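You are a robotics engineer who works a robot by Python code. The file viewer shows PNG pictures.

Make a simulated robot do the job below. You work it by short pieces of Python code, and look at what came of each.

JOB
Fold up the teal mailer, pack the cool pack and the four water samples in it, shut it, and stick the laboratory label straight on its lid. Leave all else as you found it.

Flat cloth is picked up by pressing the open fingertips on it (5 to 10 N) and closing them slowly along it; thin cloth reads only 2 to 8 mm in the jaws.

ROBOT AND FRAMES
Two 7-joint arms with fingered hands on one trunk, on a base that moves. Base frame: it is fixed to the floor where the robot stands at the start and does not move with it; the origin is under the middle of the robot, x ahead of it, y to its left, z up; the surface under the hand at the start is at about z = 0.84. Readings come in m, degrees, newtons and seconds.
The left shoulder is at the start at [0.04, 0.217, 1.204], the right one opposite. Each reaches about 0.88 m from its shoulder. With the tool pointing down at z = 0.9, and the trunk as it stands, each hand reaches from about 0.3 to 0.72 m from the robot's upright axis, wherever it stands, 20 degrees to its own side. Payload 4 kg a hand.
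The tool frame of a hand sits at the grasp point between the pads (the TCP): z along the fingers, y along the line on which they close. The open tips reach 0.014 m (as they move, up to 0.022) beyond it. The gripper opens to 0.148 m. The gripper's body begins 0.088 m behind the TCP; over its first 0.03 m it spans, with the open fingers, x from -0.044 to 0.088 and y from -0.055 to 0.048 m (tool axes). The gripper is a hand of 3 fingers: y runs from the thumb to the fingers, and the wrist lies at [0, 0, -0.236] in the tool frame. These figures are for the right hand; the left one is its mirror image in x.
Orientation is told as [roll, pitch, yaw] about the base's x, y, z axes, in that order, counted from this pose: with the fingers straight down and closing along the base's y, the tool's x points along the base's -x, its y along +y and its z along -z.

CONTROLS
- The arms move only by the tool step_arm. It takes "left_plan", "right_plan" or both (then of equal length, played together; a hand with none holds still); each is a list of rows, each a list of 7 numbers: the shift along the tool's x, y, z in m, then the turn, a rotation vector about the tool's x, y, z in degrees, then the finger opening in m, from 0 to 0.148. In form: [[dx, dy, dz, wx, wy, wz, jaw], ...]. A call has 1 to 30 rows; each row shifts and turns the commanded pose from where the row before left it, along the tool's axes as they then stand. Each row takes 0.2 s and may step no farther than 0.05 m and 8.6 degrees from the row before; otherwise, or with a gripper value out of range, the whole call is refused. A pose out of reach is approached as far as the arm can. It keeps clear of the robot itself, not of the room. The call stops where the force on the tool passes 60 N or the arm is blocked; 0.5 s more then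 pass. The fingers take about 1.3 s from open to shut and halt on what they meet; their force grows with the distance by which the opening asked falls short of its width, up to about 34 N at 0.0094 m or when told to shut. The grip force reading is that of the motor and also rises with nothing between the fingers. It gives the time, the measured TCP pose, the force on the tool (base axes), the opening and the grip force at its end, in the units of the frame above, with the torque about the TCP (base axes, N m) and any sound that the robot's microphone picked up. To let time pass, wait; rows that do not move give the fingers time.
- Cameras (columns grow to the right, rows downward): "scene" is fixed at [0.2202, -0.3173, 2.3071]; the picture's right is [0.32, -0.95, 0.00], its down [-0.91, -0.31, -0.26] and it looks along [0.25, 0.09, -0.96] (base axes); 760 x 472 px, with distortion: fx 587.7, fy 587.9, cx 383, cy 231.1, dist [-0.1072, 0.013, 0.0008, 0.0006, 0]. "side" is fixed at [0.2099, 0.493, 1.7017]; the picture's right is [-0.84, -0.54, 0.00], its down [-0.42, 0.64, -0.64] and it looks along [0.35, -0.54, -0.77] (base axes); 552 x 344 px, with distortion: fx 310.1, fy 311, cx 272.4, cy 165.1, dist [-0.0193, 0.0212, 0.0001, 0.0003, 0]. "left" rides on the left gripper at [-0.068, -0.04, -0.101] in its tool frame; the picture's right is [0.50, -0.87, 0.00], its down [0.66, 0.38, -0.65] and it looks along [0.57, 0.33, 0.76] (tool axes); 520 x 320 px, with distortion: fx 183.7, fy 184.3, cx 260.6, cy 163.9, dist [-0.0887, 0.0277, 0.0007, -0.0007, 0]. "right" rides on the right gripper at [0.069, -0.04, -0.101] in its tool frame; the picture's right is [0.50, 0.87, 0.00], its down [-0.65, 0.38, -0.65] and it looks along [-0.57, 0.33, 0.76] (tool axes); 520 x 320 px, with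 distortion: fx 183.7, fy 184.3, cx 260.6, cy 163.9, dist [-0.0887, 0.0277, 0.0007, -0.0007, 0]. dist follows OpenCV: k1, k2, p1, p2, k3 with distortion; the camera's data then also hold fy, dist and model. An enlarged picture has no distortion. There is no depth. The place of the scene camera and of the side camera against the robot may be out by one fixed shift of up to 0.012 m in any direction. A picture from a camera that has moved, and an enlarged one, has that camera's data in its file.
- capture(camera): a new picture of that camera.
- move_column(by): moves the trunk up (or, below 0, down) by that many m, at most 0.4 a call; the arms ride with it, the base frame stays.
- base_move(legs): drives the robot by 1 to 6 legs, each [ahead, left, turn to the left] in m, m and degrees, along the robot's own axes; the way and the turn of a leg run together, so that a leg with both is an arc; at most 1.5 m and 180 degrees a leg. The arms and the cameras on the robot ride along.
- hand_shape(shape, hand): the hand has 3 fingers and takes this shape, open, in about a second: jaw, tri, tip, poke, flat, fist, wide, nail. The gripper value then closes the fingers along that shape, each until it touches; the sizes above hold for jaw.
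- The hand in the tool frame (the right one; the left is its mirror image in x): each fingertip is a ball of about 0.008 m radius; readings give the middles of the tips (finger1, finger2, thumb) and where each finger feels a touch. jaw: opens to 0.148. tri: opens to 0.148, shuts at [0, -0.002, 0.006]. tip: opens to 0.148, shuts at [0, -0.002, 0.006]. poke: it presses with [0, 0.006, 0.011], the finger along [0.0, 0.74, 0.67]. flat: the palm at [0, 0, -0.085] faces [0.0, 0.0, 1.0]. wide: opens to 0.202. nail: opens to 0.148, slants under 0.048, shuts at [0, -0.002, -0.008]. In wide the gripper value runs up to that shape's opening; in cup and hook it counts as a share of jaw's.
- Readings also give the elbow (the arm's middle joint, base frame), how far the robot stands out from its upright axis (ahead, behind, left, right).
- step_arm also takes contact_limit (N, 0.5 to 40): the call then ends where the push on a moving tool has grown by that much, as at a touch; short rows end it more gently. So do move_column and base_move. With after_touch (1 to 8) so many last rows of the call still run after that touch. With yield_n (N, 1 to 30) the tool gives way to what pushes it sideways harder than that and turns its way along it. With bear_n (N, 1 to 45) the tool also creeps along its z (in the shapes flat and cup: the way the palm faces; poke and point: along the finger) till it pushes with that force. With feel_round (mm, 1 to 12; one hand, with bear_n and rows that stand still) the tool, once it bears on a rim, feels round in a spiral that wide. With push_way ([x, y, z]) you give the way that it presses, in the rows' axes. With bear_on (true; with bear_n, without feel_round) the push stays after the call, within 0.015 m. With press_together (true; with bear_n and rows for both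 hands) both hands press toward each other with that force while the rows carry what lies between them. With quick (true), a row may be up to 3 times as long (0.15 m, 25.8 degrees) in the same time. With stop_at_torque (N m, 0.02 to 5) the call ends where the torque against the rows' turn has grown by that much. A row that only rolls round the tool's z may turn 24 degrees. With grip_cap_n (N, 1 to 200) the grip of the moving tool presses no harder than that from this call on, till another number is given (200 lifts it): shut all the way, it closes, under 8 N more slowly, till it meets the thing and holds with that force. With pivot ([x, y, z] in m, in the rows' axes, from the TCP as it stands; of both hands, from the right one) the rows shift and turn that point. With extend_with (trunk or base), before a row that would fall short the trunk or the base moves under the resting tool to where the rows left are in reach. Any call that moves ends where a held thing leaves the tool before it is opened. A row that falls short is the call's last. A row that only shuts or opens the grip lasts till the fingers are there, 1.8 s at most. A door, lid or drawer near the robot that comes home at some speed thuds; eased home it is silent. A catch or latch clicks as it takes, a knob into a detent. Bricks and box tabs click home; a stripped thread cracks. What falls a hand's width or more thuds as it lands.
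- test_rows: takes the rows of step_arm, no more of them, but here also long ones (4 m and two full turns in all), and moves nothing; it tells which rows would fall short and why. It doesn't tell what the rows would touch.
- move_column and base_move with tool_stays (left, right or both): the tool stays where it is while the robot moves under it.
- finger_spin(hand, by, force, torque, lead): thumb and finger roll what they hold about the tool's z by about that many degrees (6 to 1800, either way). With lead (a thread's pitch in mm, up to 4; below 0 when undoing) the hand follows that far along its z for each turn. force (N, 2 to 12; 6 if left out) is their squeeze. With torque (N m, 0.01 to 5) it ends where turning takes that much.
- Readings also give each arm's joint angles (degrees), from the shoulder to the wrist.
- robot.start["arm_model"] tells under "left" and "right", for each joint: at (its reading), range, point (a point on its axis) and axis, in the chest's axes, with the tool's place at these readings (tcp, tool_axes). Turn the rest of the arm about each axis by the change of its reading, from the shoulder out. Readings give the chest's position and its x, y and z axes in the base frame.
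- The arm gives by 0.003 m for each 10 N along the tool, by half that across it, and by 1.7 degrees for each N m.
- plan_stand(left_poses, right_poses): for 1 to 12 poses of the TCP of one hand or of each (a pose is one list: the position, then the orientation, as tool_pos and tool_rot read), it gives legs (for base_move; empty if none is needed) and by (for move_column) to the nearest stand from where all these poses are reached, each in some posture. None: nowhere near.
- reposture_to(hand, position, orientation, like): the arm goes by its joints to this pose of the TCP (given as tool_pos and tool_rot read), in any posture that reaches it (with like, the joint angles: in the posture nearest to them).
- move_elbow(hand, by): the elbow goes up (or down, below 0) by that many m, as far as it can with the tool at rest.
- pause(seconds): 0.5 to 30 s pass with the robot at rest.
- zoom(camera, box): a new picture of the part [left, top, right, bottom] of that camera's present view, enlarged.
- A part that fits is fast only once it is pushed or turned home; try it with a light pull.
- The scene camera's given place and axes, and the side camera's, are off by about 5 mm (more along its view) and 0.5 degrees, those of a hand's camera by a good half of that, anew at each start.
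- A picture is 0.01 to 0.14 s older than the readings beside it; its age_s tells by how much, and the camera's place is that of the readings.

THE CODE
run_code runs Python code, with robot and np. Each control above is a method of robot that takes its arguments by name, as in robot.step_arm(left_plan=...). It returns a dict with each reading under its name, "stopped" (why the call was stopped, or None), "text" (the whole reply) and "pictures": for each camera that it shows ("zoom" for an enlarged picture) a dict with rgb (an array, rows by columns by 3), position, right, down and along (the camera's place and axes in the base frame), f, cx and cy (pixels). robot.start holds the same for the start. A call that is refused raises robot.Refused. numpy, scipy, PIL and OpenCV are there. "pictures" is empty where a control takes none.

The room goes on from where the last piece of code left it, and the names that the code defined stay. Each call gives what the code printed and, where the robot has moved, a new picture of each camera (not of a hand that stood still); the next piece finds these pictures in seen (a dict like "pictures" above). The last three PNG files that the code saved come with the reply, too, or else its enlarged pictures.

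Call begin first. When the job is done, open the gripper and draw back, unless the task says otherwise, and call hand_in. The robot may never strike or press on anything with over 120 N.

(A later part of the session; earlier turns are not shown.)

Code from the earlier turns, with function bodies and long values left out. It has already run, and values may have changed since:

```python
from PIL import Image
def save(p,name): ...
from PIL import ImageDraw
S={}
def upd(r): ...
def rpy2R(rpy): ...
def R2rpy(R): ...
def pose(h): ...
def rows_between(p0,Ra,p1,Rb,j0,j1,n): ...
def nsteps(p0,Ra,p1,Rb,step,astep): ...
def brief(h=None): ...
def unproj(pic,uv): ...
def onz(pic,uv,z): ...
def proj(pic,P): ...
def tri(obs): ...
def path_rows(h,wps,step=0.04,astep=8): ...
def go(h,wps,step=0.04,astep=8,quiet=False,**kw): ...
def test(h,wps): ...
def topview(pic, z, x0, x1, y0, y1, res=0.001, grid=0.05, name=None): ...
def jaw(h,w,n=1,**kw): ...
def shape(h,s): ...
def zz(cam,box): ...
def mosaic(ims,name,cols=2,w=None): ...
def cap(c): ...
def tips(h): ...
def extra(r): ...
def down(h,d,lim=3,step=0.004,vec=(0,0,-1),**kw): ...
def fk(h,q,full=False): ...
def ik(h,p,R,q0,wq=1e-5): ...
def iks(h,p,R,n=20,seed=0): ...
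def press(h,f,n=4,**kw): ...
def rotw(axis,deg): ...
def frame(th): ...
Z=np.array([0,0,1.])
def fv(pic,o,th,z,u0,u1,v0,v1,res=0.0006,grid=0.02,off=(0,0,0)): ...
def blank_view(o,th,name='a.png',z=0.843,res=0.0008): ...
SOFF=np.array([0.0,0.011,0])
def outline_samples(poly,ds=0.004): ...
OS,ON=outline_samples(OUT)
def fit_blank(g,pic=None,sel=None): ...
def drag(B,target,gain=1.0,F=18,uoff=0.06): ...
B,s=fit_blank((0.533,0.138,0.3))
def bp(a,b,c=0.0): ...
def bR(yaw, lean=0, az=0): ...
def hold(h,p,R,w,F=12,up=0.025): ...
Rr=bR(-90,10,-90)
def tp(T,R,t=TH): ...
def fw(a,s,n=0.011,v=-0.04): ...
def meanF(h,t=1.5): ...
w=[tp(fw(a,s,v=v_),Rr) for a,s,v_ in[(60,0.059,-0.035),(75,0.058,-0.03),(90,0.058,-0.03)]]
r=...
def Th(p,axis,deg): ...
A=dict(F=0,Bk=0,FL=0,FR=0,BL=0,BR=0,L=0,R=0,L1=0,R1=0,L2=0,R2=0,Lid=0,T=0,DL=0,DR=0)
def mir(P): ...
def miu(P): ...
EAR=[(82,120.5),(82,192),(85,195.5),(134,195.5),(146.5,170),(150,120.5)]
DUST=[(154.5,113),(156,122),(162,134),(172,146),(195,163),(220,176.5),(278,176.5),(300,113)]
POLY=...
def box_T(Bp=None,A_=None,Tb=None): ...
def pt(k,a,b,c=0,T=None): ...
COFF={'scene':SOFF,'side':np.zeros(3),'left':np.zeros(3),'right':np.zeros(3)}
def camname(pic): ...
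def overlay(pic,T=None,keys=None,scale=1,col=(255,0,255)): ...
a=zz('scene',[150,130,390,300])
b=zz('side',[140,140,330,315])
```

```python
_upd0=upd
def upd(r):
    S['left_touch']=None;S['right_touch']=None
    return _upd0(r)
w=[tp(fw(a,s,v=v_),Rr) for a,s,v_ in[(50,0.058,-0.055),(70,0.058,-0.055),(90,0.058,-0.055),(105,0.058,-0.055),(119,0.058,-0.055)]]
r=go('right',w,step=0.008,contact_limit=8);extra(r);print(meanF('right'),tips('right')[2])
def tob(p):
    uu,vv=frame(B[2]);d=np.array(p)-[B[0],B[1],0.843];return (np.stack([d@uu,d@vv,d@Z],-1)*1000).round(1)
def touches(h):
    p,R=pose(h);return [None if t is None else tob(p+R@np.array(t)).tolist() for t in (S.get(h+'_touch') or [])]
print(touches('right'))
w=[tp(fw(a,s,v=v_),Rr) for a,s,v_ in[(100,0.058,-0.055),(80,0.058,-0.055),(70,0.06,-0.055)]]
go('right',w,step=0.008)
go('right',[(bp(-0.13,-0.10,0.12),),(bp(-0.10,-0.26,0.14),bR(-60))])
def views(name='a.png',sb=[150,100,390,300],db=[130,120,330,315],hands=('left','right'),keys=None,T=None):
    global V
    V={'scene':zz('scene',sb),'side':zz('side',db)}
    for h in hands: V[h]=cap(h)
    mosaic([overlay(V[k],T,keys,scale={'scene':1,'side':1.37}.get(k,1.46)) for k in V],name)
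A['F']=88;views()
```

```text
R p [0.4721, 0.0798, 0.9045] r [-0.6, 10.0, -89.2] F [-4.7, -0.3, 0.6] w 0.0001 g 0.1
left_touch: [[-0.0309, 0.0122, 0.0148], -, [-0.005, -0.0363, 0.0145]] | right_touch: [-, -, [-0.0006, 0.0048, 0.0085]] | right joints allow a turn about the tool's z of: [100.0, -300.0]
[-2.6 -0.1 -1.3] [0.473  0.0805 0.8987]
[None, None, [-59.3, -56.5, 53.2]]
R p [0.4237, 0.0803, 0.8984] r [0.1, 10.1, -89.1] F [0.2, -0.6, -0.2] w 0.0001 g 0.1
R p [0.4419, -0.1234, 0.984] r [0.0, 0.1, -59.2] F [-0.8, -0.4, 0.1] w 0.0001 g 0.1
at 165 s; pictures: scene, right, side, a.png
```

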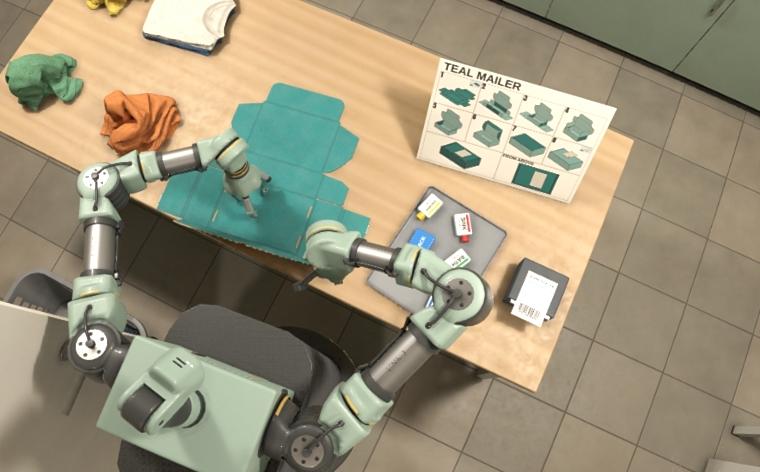

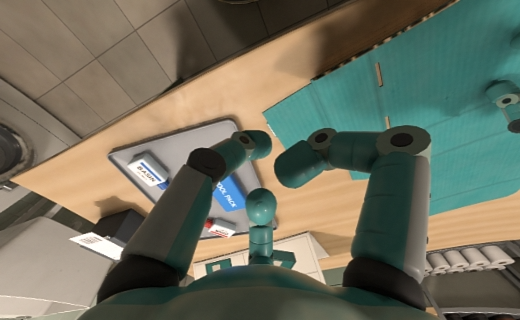

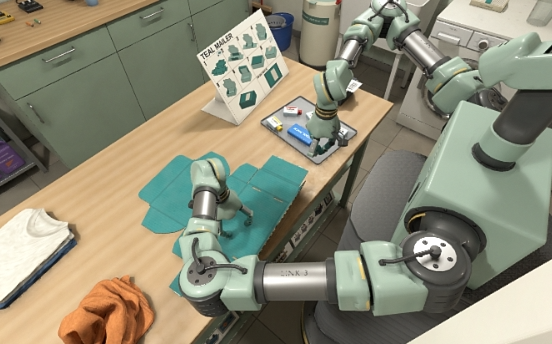

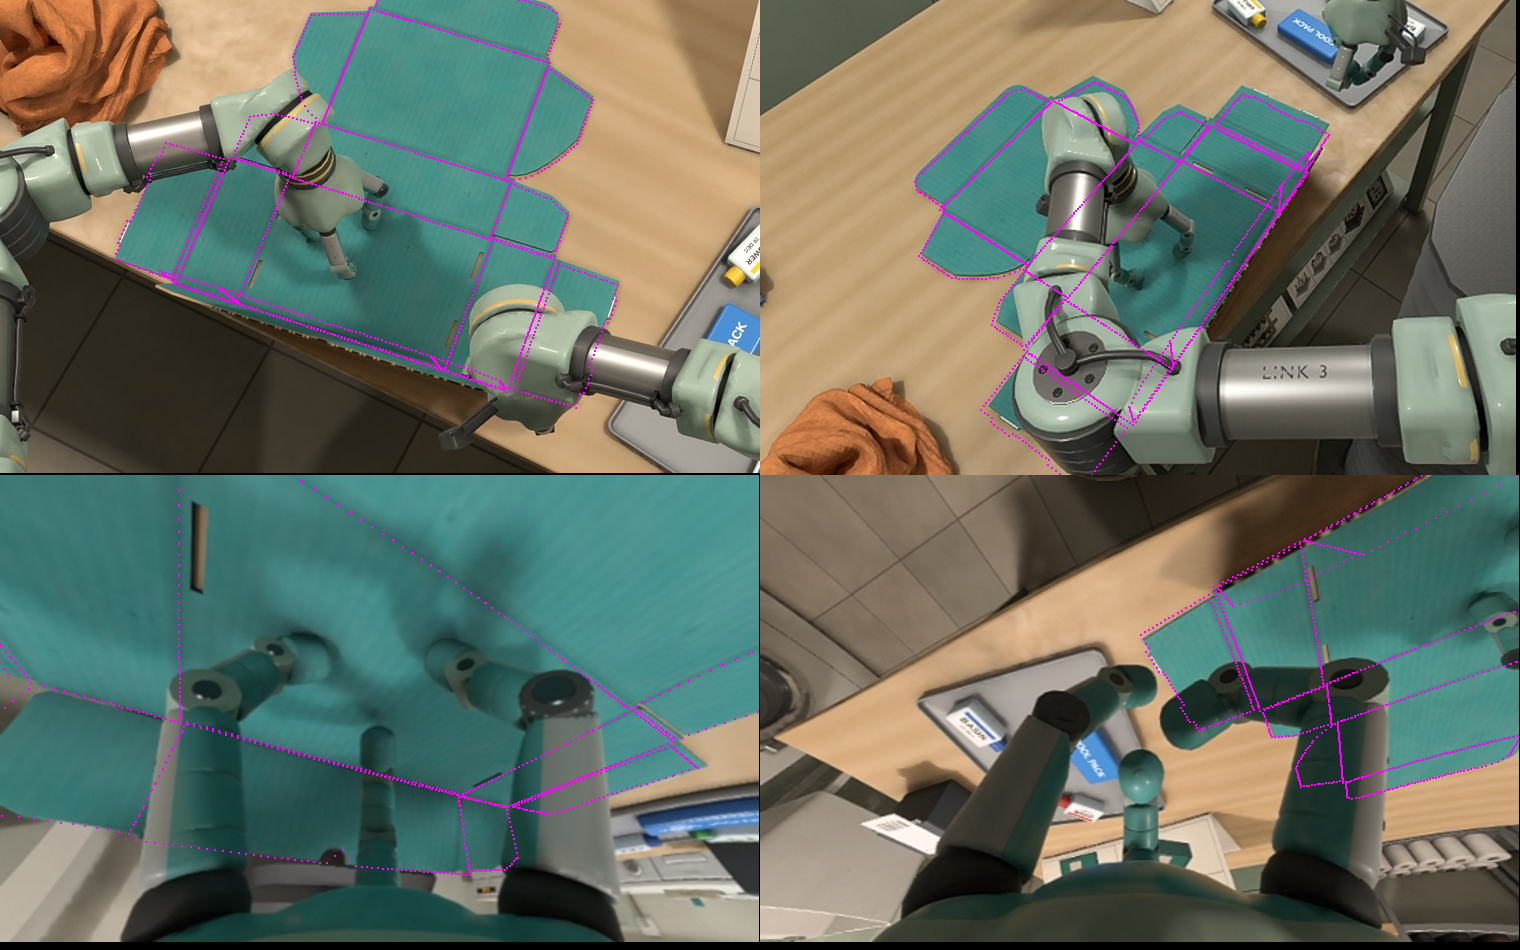

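```python
A['F']=79
p,R=pose('left');go('left',[(p+[0,0,0.11],bR(90),0.05)])
r=upd(robot.base_move(legs=[[0.045,0,0]],tool_stays='both'));brief();extra(r);print(S['robot x, y, heading'],S['left_elbow'])
sel=OS[:,0]>-0.07
B,s=fit_blank(B,sel=sel);print(B,s)
def bk(a,s,n,v):
    a=np.radians(a);return bp(0.0795+s*np.cos(a)+n*np.sin(a),v,s*np.sin(a)-n*np.cos(a))
def hookR(phi,L):
    uu,vv=frame(B[2]);return rotw(vv,-phi)@bR(0,L,-90)
w=[tp(bp(0.20,-0.23,0.10),hookR(10,20)),tp(bp(0.255,-0.205,0.012),hookR(10,20))]+[tp(bk(a,0.175,0.011,-0.163),hookR(ph,L)) for a,ph,L in[(10,12,22),(30,25,30),(60,48,35),(100,82,35)]]
test('right',w)
def fwR(a): return bR(90,90-a,180)
test('left',[(pt('F',-138,30,-1)+[0,0,0.04],fwR(79)),(pt('F',-138,30,-1),),(pt('F',-138,30,-1)+[0.03,0,0.12],fwR(92))])
```

```text
L p [0.5559, 0.169, 0.962] r [0.7, 0.6, 90.5] F [-0.4, 1.0, 0.7] w 0.049 g 0.1
L p [0.5568, 0.1702, 0.9613] r [0.8, 0.6, 90.4] F [0.3, 0.4, 0.7] w 0.049 g 0.1
R p [0.4419, -0.1214, 0.9842] r [-0.1, 0.1, -59.2] F [-0.4, 0.3, -0.2] w 0.0001 g 0.0

[0.1053, -0.0087, 0.0] [0.4362, 0.4256, 1.1867]
[0.5403 0.1391 1.2552] 0.82
every row is in reach
right fingertips at the last pose, as now bent (base frame): [[0.569, -0.041, 1.006], [0.573, -0.04, 1.039], [0.607, -0.026, 1.017]]
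left hand would fall short: row 1 (row 1: joint 4 at its end (1 is at the shoulder); short by 0.006 m and 1.0 degrees; another posture of the arm reaches the last pose; with extend_with the robot looks for a place from which the rows are in reach)
left fingertips at the last pose, as now bent (base frame): [[0.46, 0.195, 1.013], [0.463, 0.138, 1.014], [0.512, 0.167, 1.012]]
at 169 s; pictures: scene, left, side, 180_zoom.png
```

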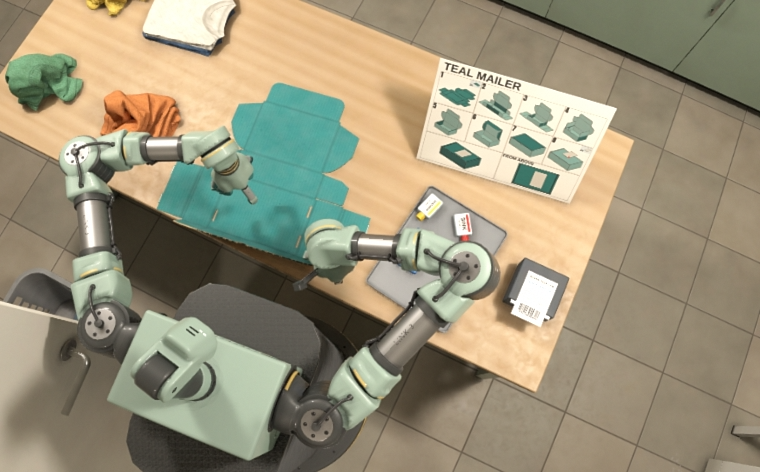

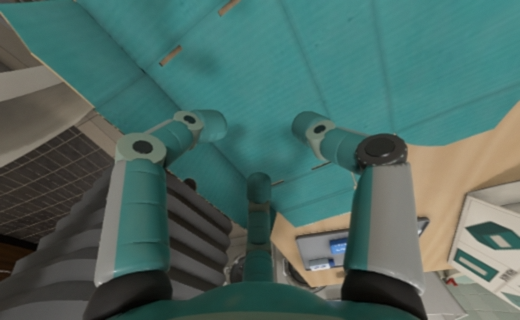

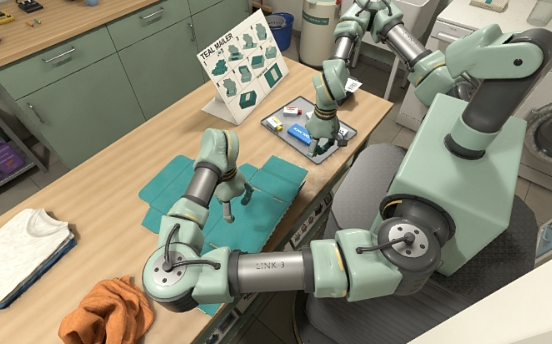

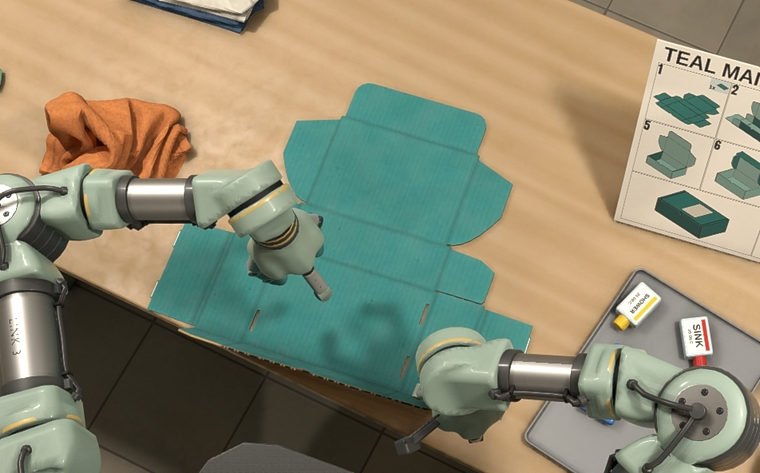

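```python
G=pt('F',-138,30,-1)
go('left',[(G+[0,0,0.045],bR(90,2,180),0.04)])
r=go('left',[(G+[0,0,0.002],)],step=0.01,contact_limit=3)
r=jaw('left',0.0,1,grip_cap_n=15);brief('left');print(touches('left'))
go('right',w[:1]);r=go('right',w[1:2],step=0.02,contact_limit=3);print(tob(tips('right')))
```

```text
L p [0.4459, 0.1676, 0.9427] r [-2.0, 0.3, 91.3] F [-0.4, 0.0, -0.3] w 0.0397 g 0.1
STOPPED: stopped in row 4 (left hand): the force on the tool changed by as much as was asked; the commanded pose now lies on the row's line, as far along as the tool got
L p [0.4485, 0.166, 0.9249] r [-2.0, 0.3, 91.3] F [0.4, -0.8, 1.2] w 0.0404 g 0.0
L p [0.4482, 0.166, 0.9249] r [-2.1, 0.1, 91.2] F [0.0, -0.1, -0.3] w 0.0 g 15.3
[]
R p [0.7434, -0.0938, 0.9486] r [19.9, -9.9, 1.1] F [-0.2, -0.4, -0.1] w 0.0001 g 0.1
R p [0.7996, -0.064, 0.8556] r [20.1, -10.2, 1.3] F [-0.6, 0.4, -0.1] w 0.0001 g 0.0
[[ 233.  -211.    41.3]
 [ 266.3 -209.8   47.9]
 [ 255.9 -206.4    7.7]]
at 183 s; pictures: scene, right, left, side
```

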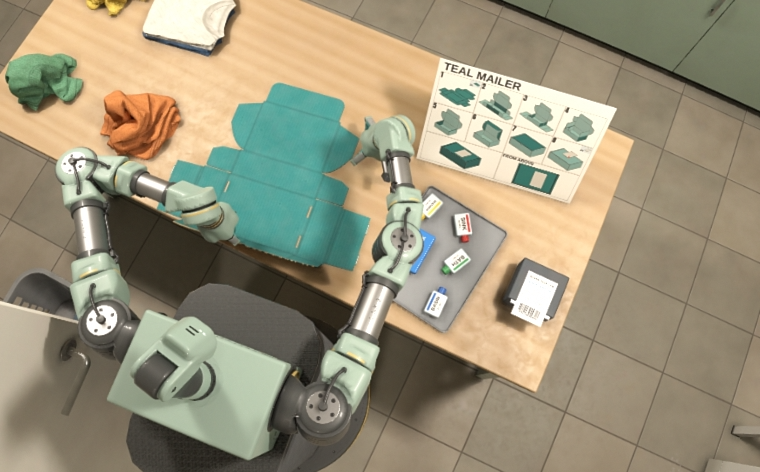

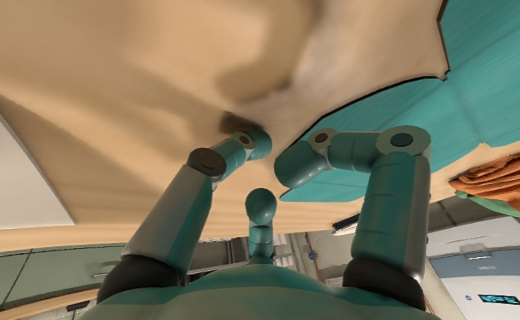

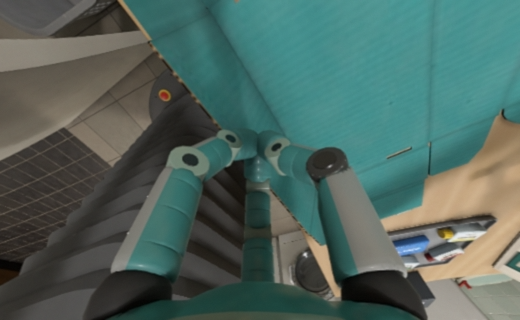

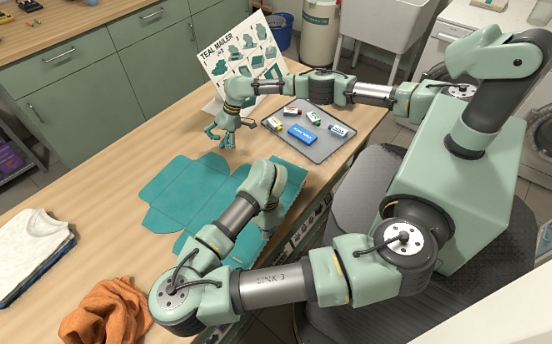

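```python
class Halt(Exception): pass
def gom(h,wps,**kw):
    r=go(h,wps,**kw)
    if r['stopped']:
        print(touches(h)); raise Halt(r['stopped'])
    return r
gom('left',[(G+[-0.008,0,0.04],)]);jaw('left',0.06,2)
gom('left',[(G+[-0.008,0,0.001],)],step=0.01,contact_limit=3)
gom('left',[(G+[0,0,0.001],None,0.025,4)])
r=jaw('left',0.0,1,grip_cap_n=15);brief('left');print(touches('left'),tob(tips('left')))
```

```text
L p [0.4421, 0.1658, 0.9403] r [-2.1, 0.1, 91.2] F [0.6, 0.4, 0.2] w 0.0 g 14.9
L p [0.4404, 0.1663, 0.9006] r [-2.0, 0.3, 91.3] F [-0.6, 0.5, -0.1] w 0.0602 g 0.1
L p [0.4498, 0.1689, 0.9001] r [-2.1, 0.2, 91.1] F [-0.7, 0.4, -0.8] w 0.0261 g 12.8
L p [0.4501, 0.1687, 0.9001] r [-2.2, 0.1, 91.3] F [0.2, -0.5, 2.7] w 0.0187 g 15.1
[None, None, [-83.2, 31.7, 53.4]] [[-93.4  37.2  55.2]
 [-93.3  25.2  56. ]
 [-78.4  31.7  55. ]]
at 190 s; pictures: scene, left, side
```

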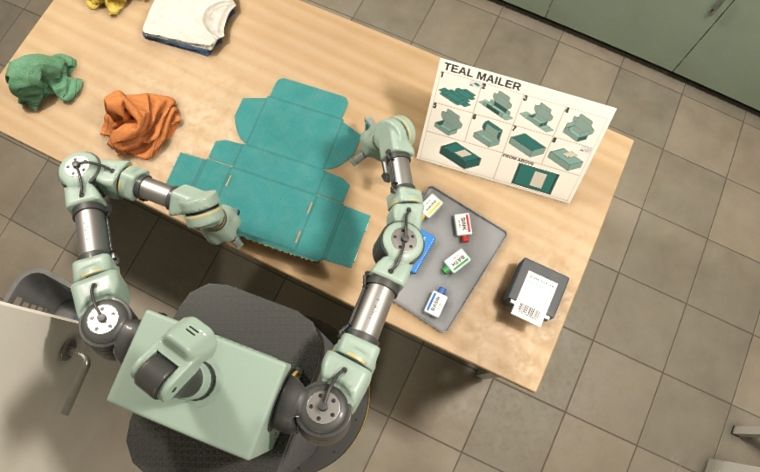

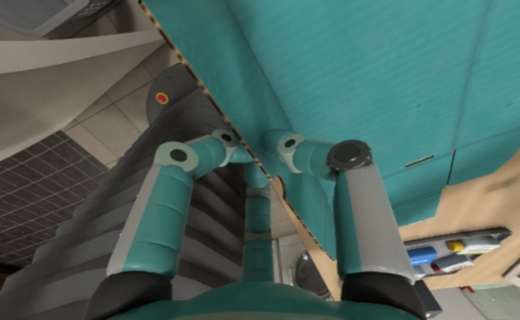

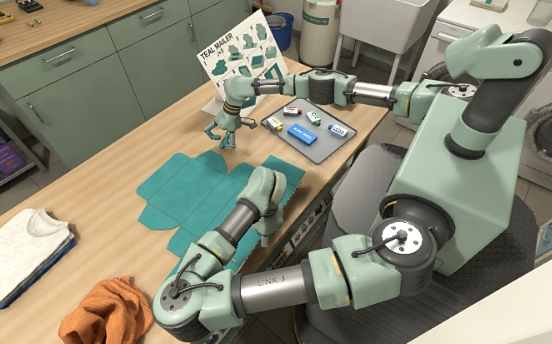

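```python
B,s=fit_blank(B+[0.008,0,-1.5],sel=sel);print(B,s)
uu,vv=frame(B[2])
pL,RL=pose('left');piv=bp(0.374,0,-0.003)
def arc_wps(p,R,piv,axis,angs,rot=1.0):
    return [(piv+rotw(axis,a)@(p-piv),rotw(axis,a*rot)@R) for a in angs]
gom('right',[tp(bp(0.255,-0.21,0.0095),hookR(10,20))],step=0.01,contact_limit=4)
gom('left',arc_wps(pL,RL,piv,vv,[2,5,8,11,15]),step=0.012)
print(S['left_elbow'])
save(zz('right',[150,40,460,230]),'a.png')
```

```text
[ 0.5546  0.1433 -0.3682] 0.96
R p [0.8089, -0.0738, 0.8553] r [20.0, -9.9, 0.1] F [-0.4, 0.7, 0.9] w 0.0001 g 0.1
L p [0.4828, 0.1682, 1.0208] r [13.1, -0.2, 91.2] F [0.3, 0.4, -0.9] w 0.0118 g 14.9
[0.4361, 0.4312, 1.2149]
at 194 s; pictures: scene, right, left, side, a.png
```

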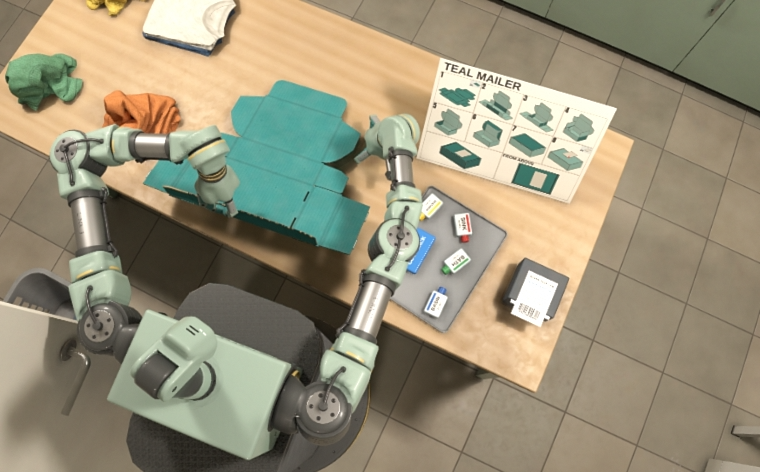

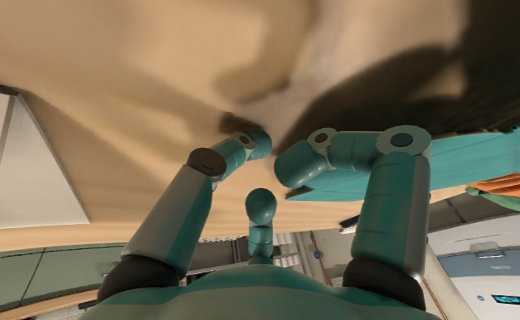

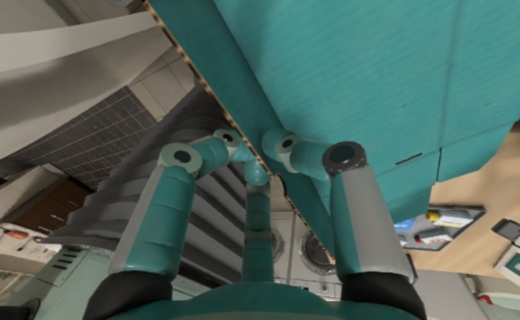

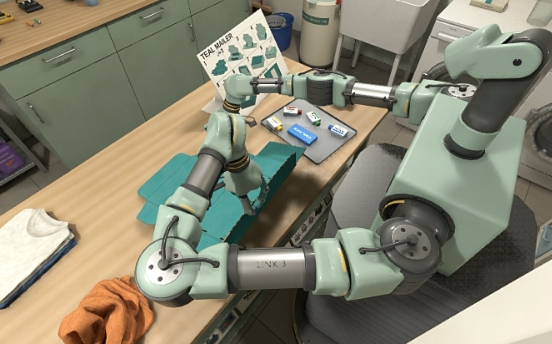

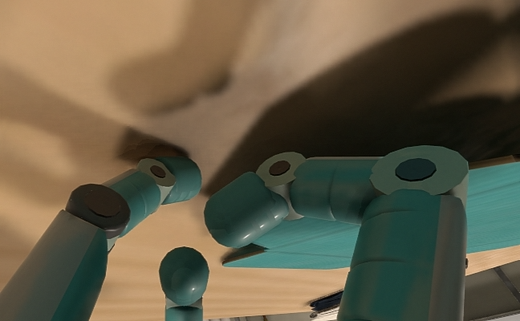

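```python
Tb=Th((374,0),(0,1,0),15)
views(T=box_T(Tb=Tb),hands=('right',),keys=['DR','Lid','T','BR','R','R2','Bk'],sb=[230,60,420,230],db=[130,110,310,260])
```

```text
at 194 s; pictures: a.png
```

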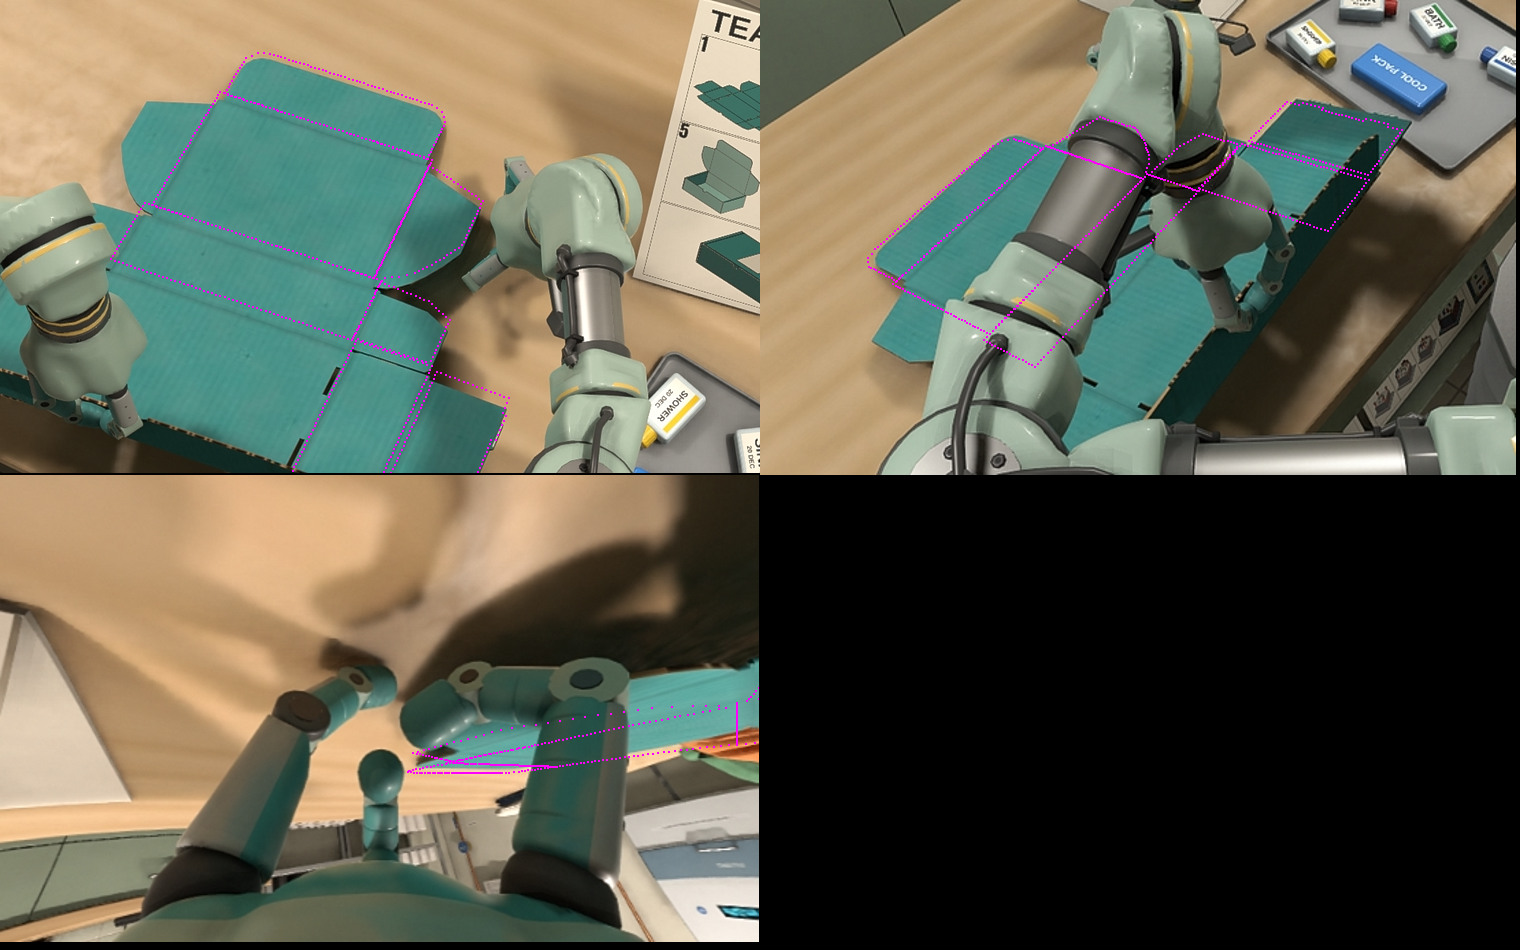

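```python
def hookR(phi,L,yaw=0):
    uu,vv=frame(B[2]);return rotw(vv,-phi)@bR(yaw,L,-90)
gom('left',arc_wps(pL,RL,piv,vv,[11.5]),step=0.012)
gom('right',[tp(bp(0.253,-0.205,0.0085),hookR(10,20,25))],step=0.01,contact_limit=4)
gom('right',[tp(bp(0.253,-0.162,0.0085),hookR(10,20,25))],step=0.005,contact_limit=3)
print(tob(tips('right')),touches('right'))
a=zz('right',[150,60,420,230])
gom('left',arc_wps(pL,RL,piv,vv,[8,5,2,0.3]),step=0.01)
print(touches('right'))
mosaic([a,zz('right',[150,60,420,230])],'a.png')
```

```text
L p [0.4724, 0.1697, 0.9961] r [9.5, 0.1, 91.4] F [-0.1, 0.5, 0.3] w 0.0118 g 15.0
R p [0.8075, -0.0677, 0.8545] r [13.9, -17.6, 24.0] F [0.3, -0.6, 1.1] w 0.0001 g 0.2
R p [0.8083, -0.0258, 0.8558] r [14.2, -17.5, 24.0] F [0.6, -0.6, 2.6] w 0.0001 g 0.0
[[ 231.3 -176.8   38.6]
 [ 260.1 -162.5   49.2]
 [ 255.7 -165.1    7.9]] [None, None, [252.5, -163.9, 0.2]]
L p [0.4512, 0.1683, 0.9042] r [-2.2, -0.2, 91.4] F [-0.1, -1.2, 2.3] w 0.0118 g 15.5
[None, None, [253.3, -163.6, -1.5]]
at 202 s; pictures: scene, right, left, side, a.png
```

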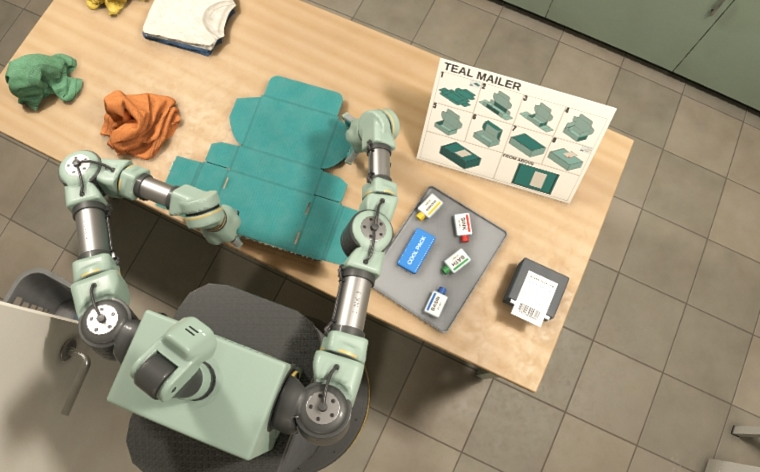

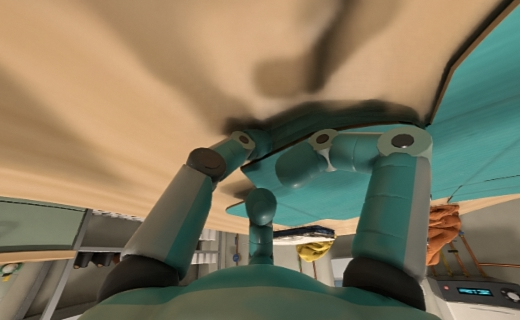

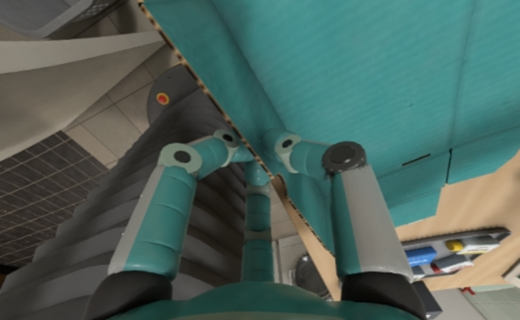

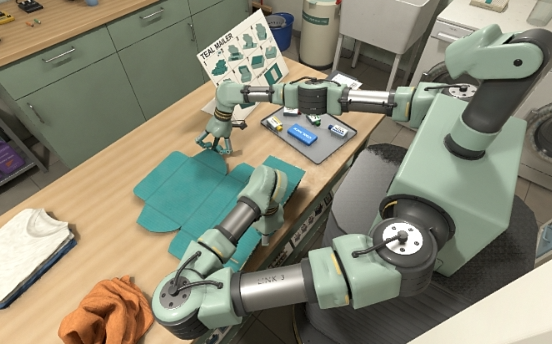

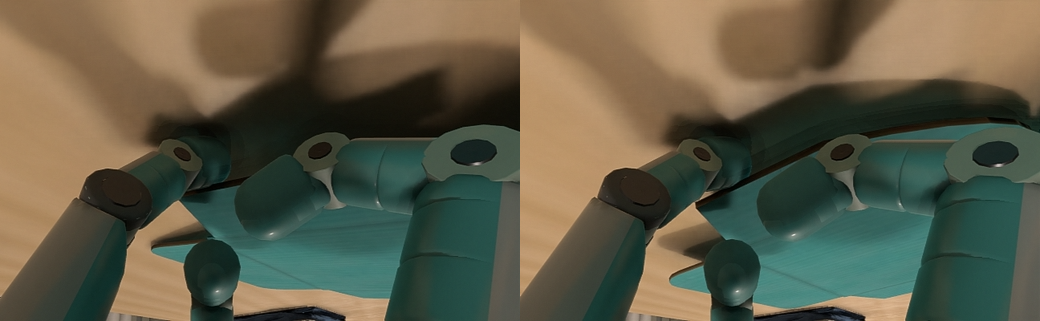

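```python
B0=B.copy()
B,s=fit_blank(B+[0,0.003,1.5],sel=(OS[:,0]>-0.07)&(OS[:,0]<0.15));print(B,s,tob(tips('right')))
A['Bk']=3
views(hands=('right',),keys=['DR','Lid','T','BR','R','R2','Bk','base','L2','DL'],sb=[200,60,420,260],db=[130,110,310,260])
save(zz('side',[195,125,255,165]),'b.png')
```

```text
[0.5485 0.1466 1.1689] 0.64 [[ 233.  -184.9   37.9]
 [ 262.6 -171.7   47.4]
 [ 258.  -174.1    6.1]]
at 202 s; pictures: a.png, b.png
```

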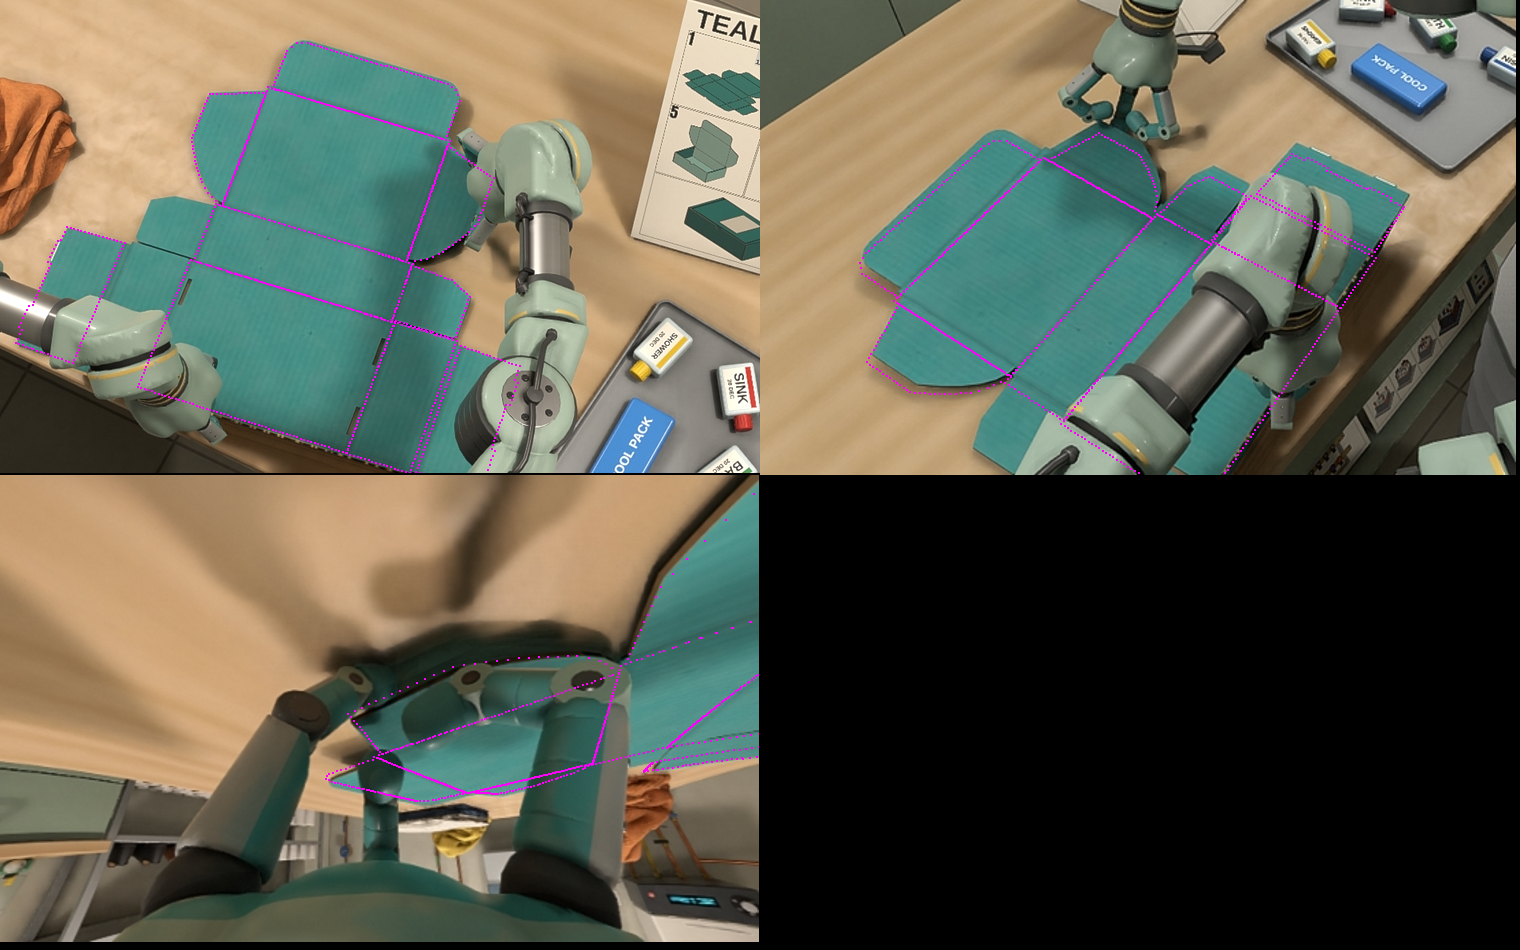

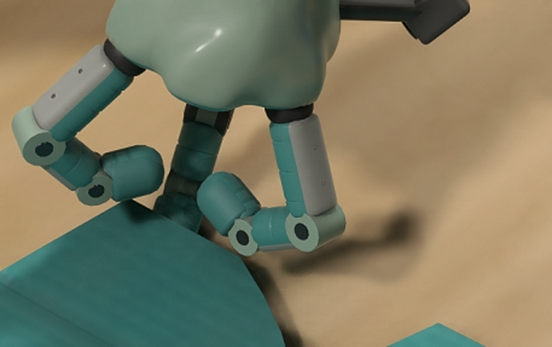

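```python
camR=dict(position=np.array([0.069,-0.04,-0.101]),right=np.array([0.5,0.866,0]),down=np.array([-0.6545,0.3779,-0.655]),along=np.array([-0.567,0.3275,0.756]),f=183.7,fy=184.3,cx=260.6,cy=163.9,dist=np.array([-0.0887,0.0277,0.0007,-0.0007,0]))
def joint(uv,which,off=0.0095):
    d=unproj(camR,uv)[0];c=camR['position']
    rad,n=(np.array([0.866,0.5,0]),np.array([0.5,-0.866,0])) if which=='f' else (np.array([0,-1,0.]),np.array([1.,0,0]))
    p=c+d*(off-c@n)/(d@n);return np.array([p@rad,p[2]])*1000
for nm,w_,pts in[('poke f','f',[(403,139),(322,136)]),('poke t','t',[(205,159),(245,139)]),('open f','f',[(404,140),(391,95)]),('open t','t',[(122,139),(128,94)]),('shut f','f',[(324,155),(287,134)]),('shut t','t',[(190,158),(240,139)]),('nail48','f',[(404,139),(341,119)]),('jaw40','f',[(520-150,148),(520-197,123)]),('jaw100','f',[(520-103,145),(520-150,105)])]:
    a,b=[joint(p,w_) for p in pts];print(nm,a.round(1),b.round(1),np.linalg.norm(a-b).round(1))
```

```text
poke f [ 69.  -43.5] [ 42.  -20.7] 35.4
poke t [ 35.5 -35.4] [16.9 -4.5] 36.1
open f [ 69.  -44.2] [ 80.8 -12.4] 33.9
open t [ 68.1 -42.9] [ 81.8 -12.6] 33.2
shut f [ 39.2 -34.8] [24.  -4.4] 34.0
shut t [ 41.7 -38.5] [20.1 -7. ] 38.3
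nail48 [ 69.3 -43.7] [ 54.5 -13.7] 33.5
jaw40 [ 57.2 -41.5] [ 45.5 -10. ] 33.6
jaw100 [ 71.  -48.9] [ 70.1 -12.9] 36.0
at 202 s; pictures: none, as the robot has not moved
```

```python
p,R=pose('left')
gom('left',[(p+[-0.004,0,0],None,0.04,5)])
gom('left',[(p+[-0.004,0,0.05],None,0.05)])
def hold(h,p,R,w,F=12,up=0.025,lift=0.02):
    p0,R0_=pose(h)
    if lift: gom(h,[(p0+[0,0,lift],)],quiet=True)
    gom(h,[(p+[0,0,up+0.015],R,w,3)],quiet=True); jaw(h,w,2,grip_cap_n=200)
    rows=path_rows(h,[(p+[0,0,-0.005],)],0.004)
    r=upd(robot.step_arm(**{h+'_plan':rows},contact_limit=3))
    print('touch',touches(h))
    press(h,F,bear_on=True)
gom('left',[(bp(-0.005,0.07,0.10),bR(120,15,90),0.05)])
hold('left',bp(-0.005,0.07),bR(120,15,90),0.05,F=22,lift=0)
print(S['left_elbow'])
B,s=fit_blank(B,sel=(OS[:,0]>-0.07)&(OS[:,0]<0.15));print(B,s,tob(tips('right')))
gom('right',[tp(bp(0.257,-0.160,0.012),hookR(8,18,25))],step=0.004,contact_limit=4)
print(tob(tips('right')),touches('right'))
mosaic([zz('right',[150,60,420,230]),zz('side',[195,125,255,165])],'a.png')
```

```text
L p [0.4458, 0.1699, 0.9007] r [-2.1, -0.2, 91.4] F [0.2, -0.2, 0.5] w 0.0398 g 0.1
L p [0.4458, 0.1658, 0.9547] r [-2.2, -0.1, 91.4] F [0.3, 0.0, -1.0] w 0.0497 g 0.0
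L p [0.5447, 0.2165, 0.9434] r [7.5, 12.8, 122.0] F [-0.3, 0.0, 0.4] w 0.0497 g 0.0
touch [None, None, [23.1, 88.0, -0.8]]
L p [0.5428, 0.2182, 0.8616] r [6.9, 12.4, 122.0] F [-1.4, 5.1, 20.7] w 0.0509 g 0.0
left_touch: [[-0.03, 0.0135, 0.0141], -, [-0.0051, -0.0341, 0.0141]] | right_touch: [-, -, [0.003, 0.0017, 0.0121]] | left joints allow a turn about the tool's z of: [240.0, -140.0]
[0.3556, 0.486, 1.1008]
[0.5481 0.1468 1.0011] 0.54 [[ 230.8 -185.4   39.6]
 [ 260.2 -172.1   49.1]
 [ 255.3 -174.5    5.9]]
R p [0.8041, -0.023, 0.8557] r [13.9, -17.0, 24.5] F [1.2, -1.8, 0.9] w 0.0001 g 0.0
[[ 229.1 -182.7   39.8]
 [ 258.6 -169.1   49. ]
 [ 253.9 -173.     7.1]] [None, None, [253.9, -172.6, 7.3]]
at 213 s; pictures: scene, right, left, side, a.png
```

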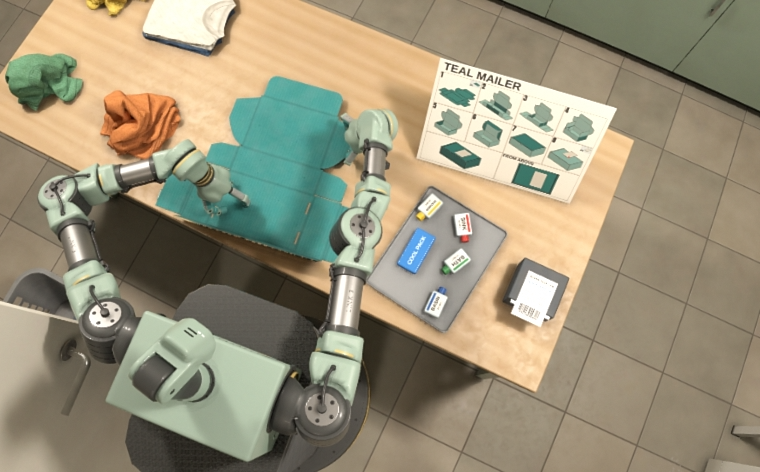

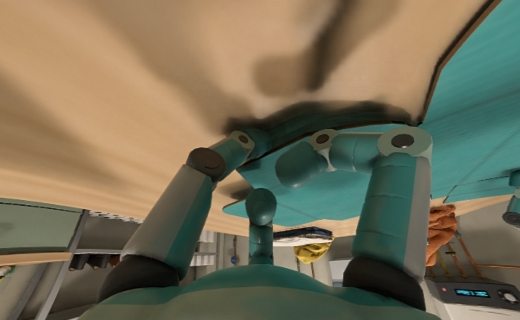

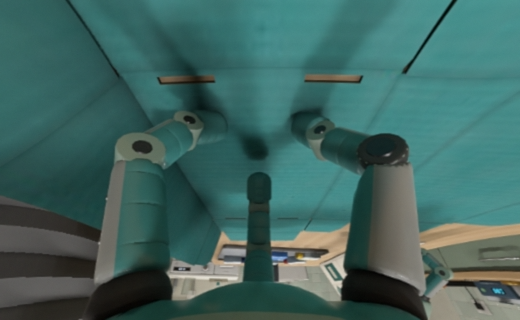

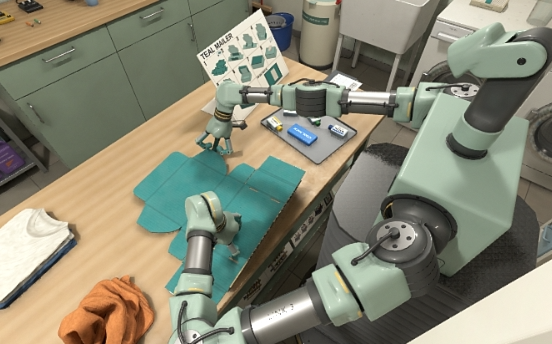

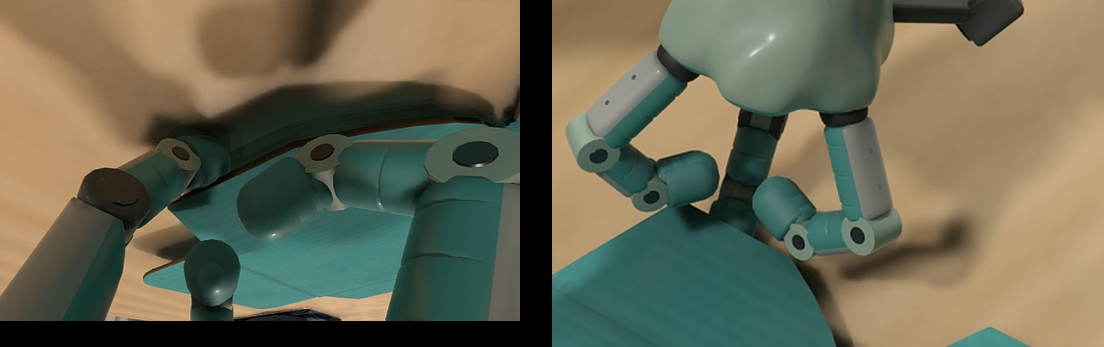

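```python
_go0=go
def go(h,wps,step=0.04,astep=8,quiet=False,**kw):
    r=_go0(h,wps,step,astep,quiet,**kw)
    for l in r['text'].split('\n'):
        if any(k in l for k in('short','leant','sound','heard','click','thud','clear of')): print('!!',l)
    return r
r=upd(robot.move_column(by=-0.08,tool_stays='both'));brief();extra(r)
r=upd(robot.base_move(legs=[[0.012,0,0]],tool_stays='both'));brief();extra(r);print(S['robot x, y, heading'],S['left_elbow'],S['right_elbow'],S['right_joint angles'])
press('left',22,bear_on=True)
gom('right',[tp(bp(0.254,-0.160,0.012),hookR(9,18,25))],step=0.004,contact_limit=4)
print(tob(tips('right')),touches('right'))
mosaic([zz('right',[150,60,420,230]),zz('side',[195,125,255,165])],'a.png')
```

```text
L p [0.542, 0.2157, 0.8626] r [6.9, 12.3, 122.1] F [-2.9, 4.9, 22.0] w 0.0489 g 0.1
R p [0.8046, -0.0218, 0.8554] r [14.0, -16.9, 24.7] F [0.4, -1.0, -0.2] w 0.0001 g 0.1
left_touch: [[-0.0299, 0.0121, 0.0147], -, [-0.005, -0.0353, 0.0151]] | right_touch: [-, -, [-0.0015, -0.0002, -0.001]] | right hand out of reach, approached as far as the arm can: row 1
L p [0.5414, 0.2152, 0.8627] r [7.1, 12.3, 122.1] F [-2.5, 4.9, 21.6] w 0.05 g 0.1
R p [0.8055, -0.0217, 0.8555] r [14.2, -16.4, 24.6] F [0.0, -0.9, -0.6] w 0.0001 g 0.1
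left_touch: [[-0.03, 0.0102, 0.0146], -, [-0.0045, -0.0365, 0.0158]] | right_touch: [-, -, [-0.002, -0.0008, -0.0041]] | cut short: leg 1
[0.104, -0.0095, -0.3] [0.3608, 0.4861, 1.0918] [0.498, -0.1344, 1.1338] [79.5, -10.5, -65.7, 2.0, 105.1, -80.9, -86.3]
L p [0.542, 0.2155, 0.8627] r [6.7, 12.4, 122.1] F [-0.4, 4.7, 19.7] w 0.0489 g 0.2
left_touch: [[-0.0305, 0.0121, 0.0153], -, [-0.0046, -0.0349, 0.0146]] | right_touch: [-, -, [0.0015, 0.0013, 0.0051]] | left joints allow a turn about the tool's z of: [240.0, -140.0]
R p [0.8043, -0.0145, 0.8579] r [12.5, -15.6, 25.7] F [0.1, -1.6, -0.9] w 0.0001 g 0.1
[[ 230.  -173.6   42.6]
 [ 259.4 -159.5   51. ]
 [ 254.7 -165.5    9.6]] [None, None, [256.5, -173.1, 20.9]]
at 218 s; pictures: scene, right, side, a.png
```

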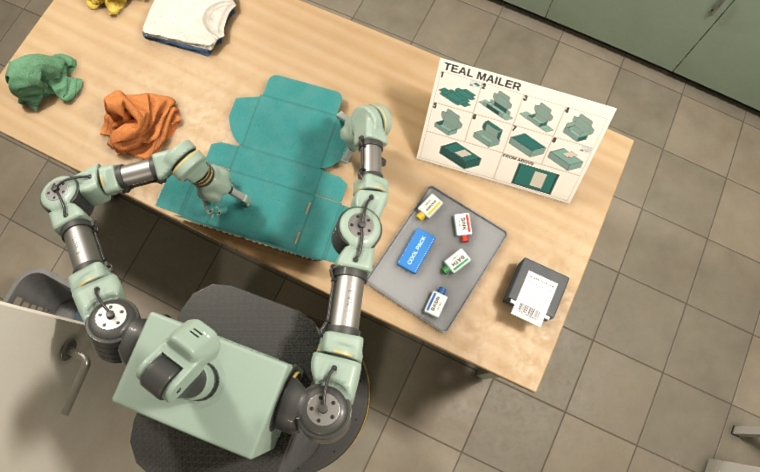

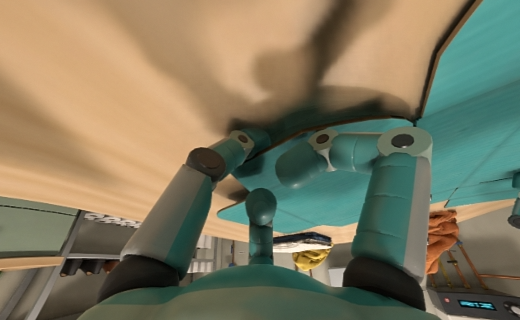

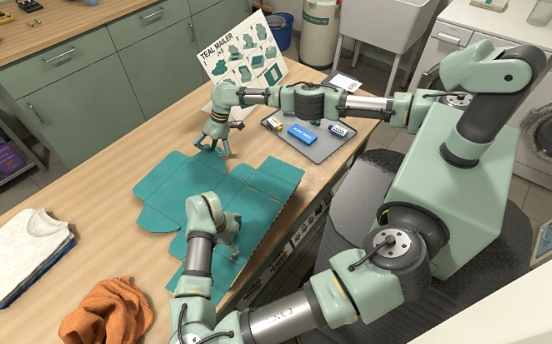

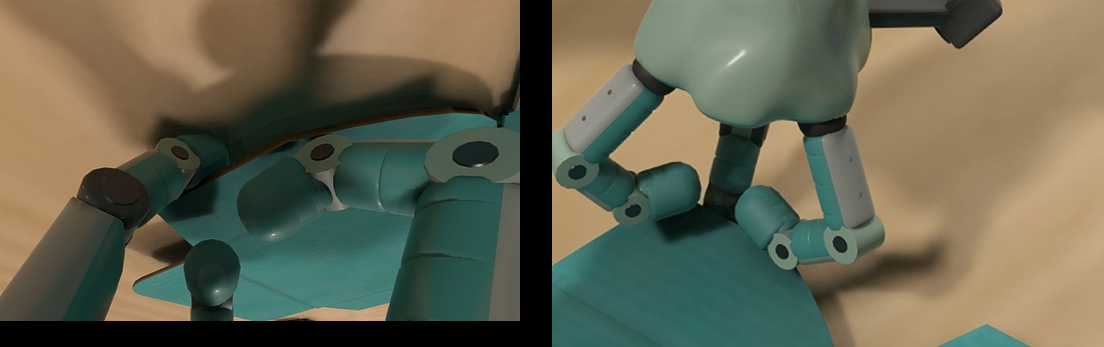

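```python
def hw(a,ph,L,v=-0.161,s=0.174,yaw=22): return tp(bk(a,s,0.011,v),hookR(ph,L,yaw))
w=[hw(10,14,19),hw(18,20,20),hw(26,26,20),hw(35,33,20)]
r=gom('right',w,step=0.01,astep=4,contact_limit=8);print(meanF('right'),tob(tips('right'))[2],touches('right'),S['right_elbow'],S['right_joint angles'])
A['Bk']=28;A['Lid']=5
views(hands=('right',),keys=['DR','Lid','T','BR','R','R2','Bk','base','L2','DL'],sb=[200,60,420,260],db=[130,110,310,260])
```

```text
R p [0.7807, -0.017, 0.936] r [4.4, -37.8, 27.4] F [0.5, -0.7, -1.6] w 0.0001 g 0.1
[ 1.6 -0.9 -1.8] [ 232.7 -165.    88.1] [None, None, [230.0, -170.7, 97.9]] [0.4957, -0.325, 1.1336] [81.5, 20.2, -87.1, 80.8, 80.3, -64.4, -34.8]
at 225 s; pictures: scene, right, side, a.png
```

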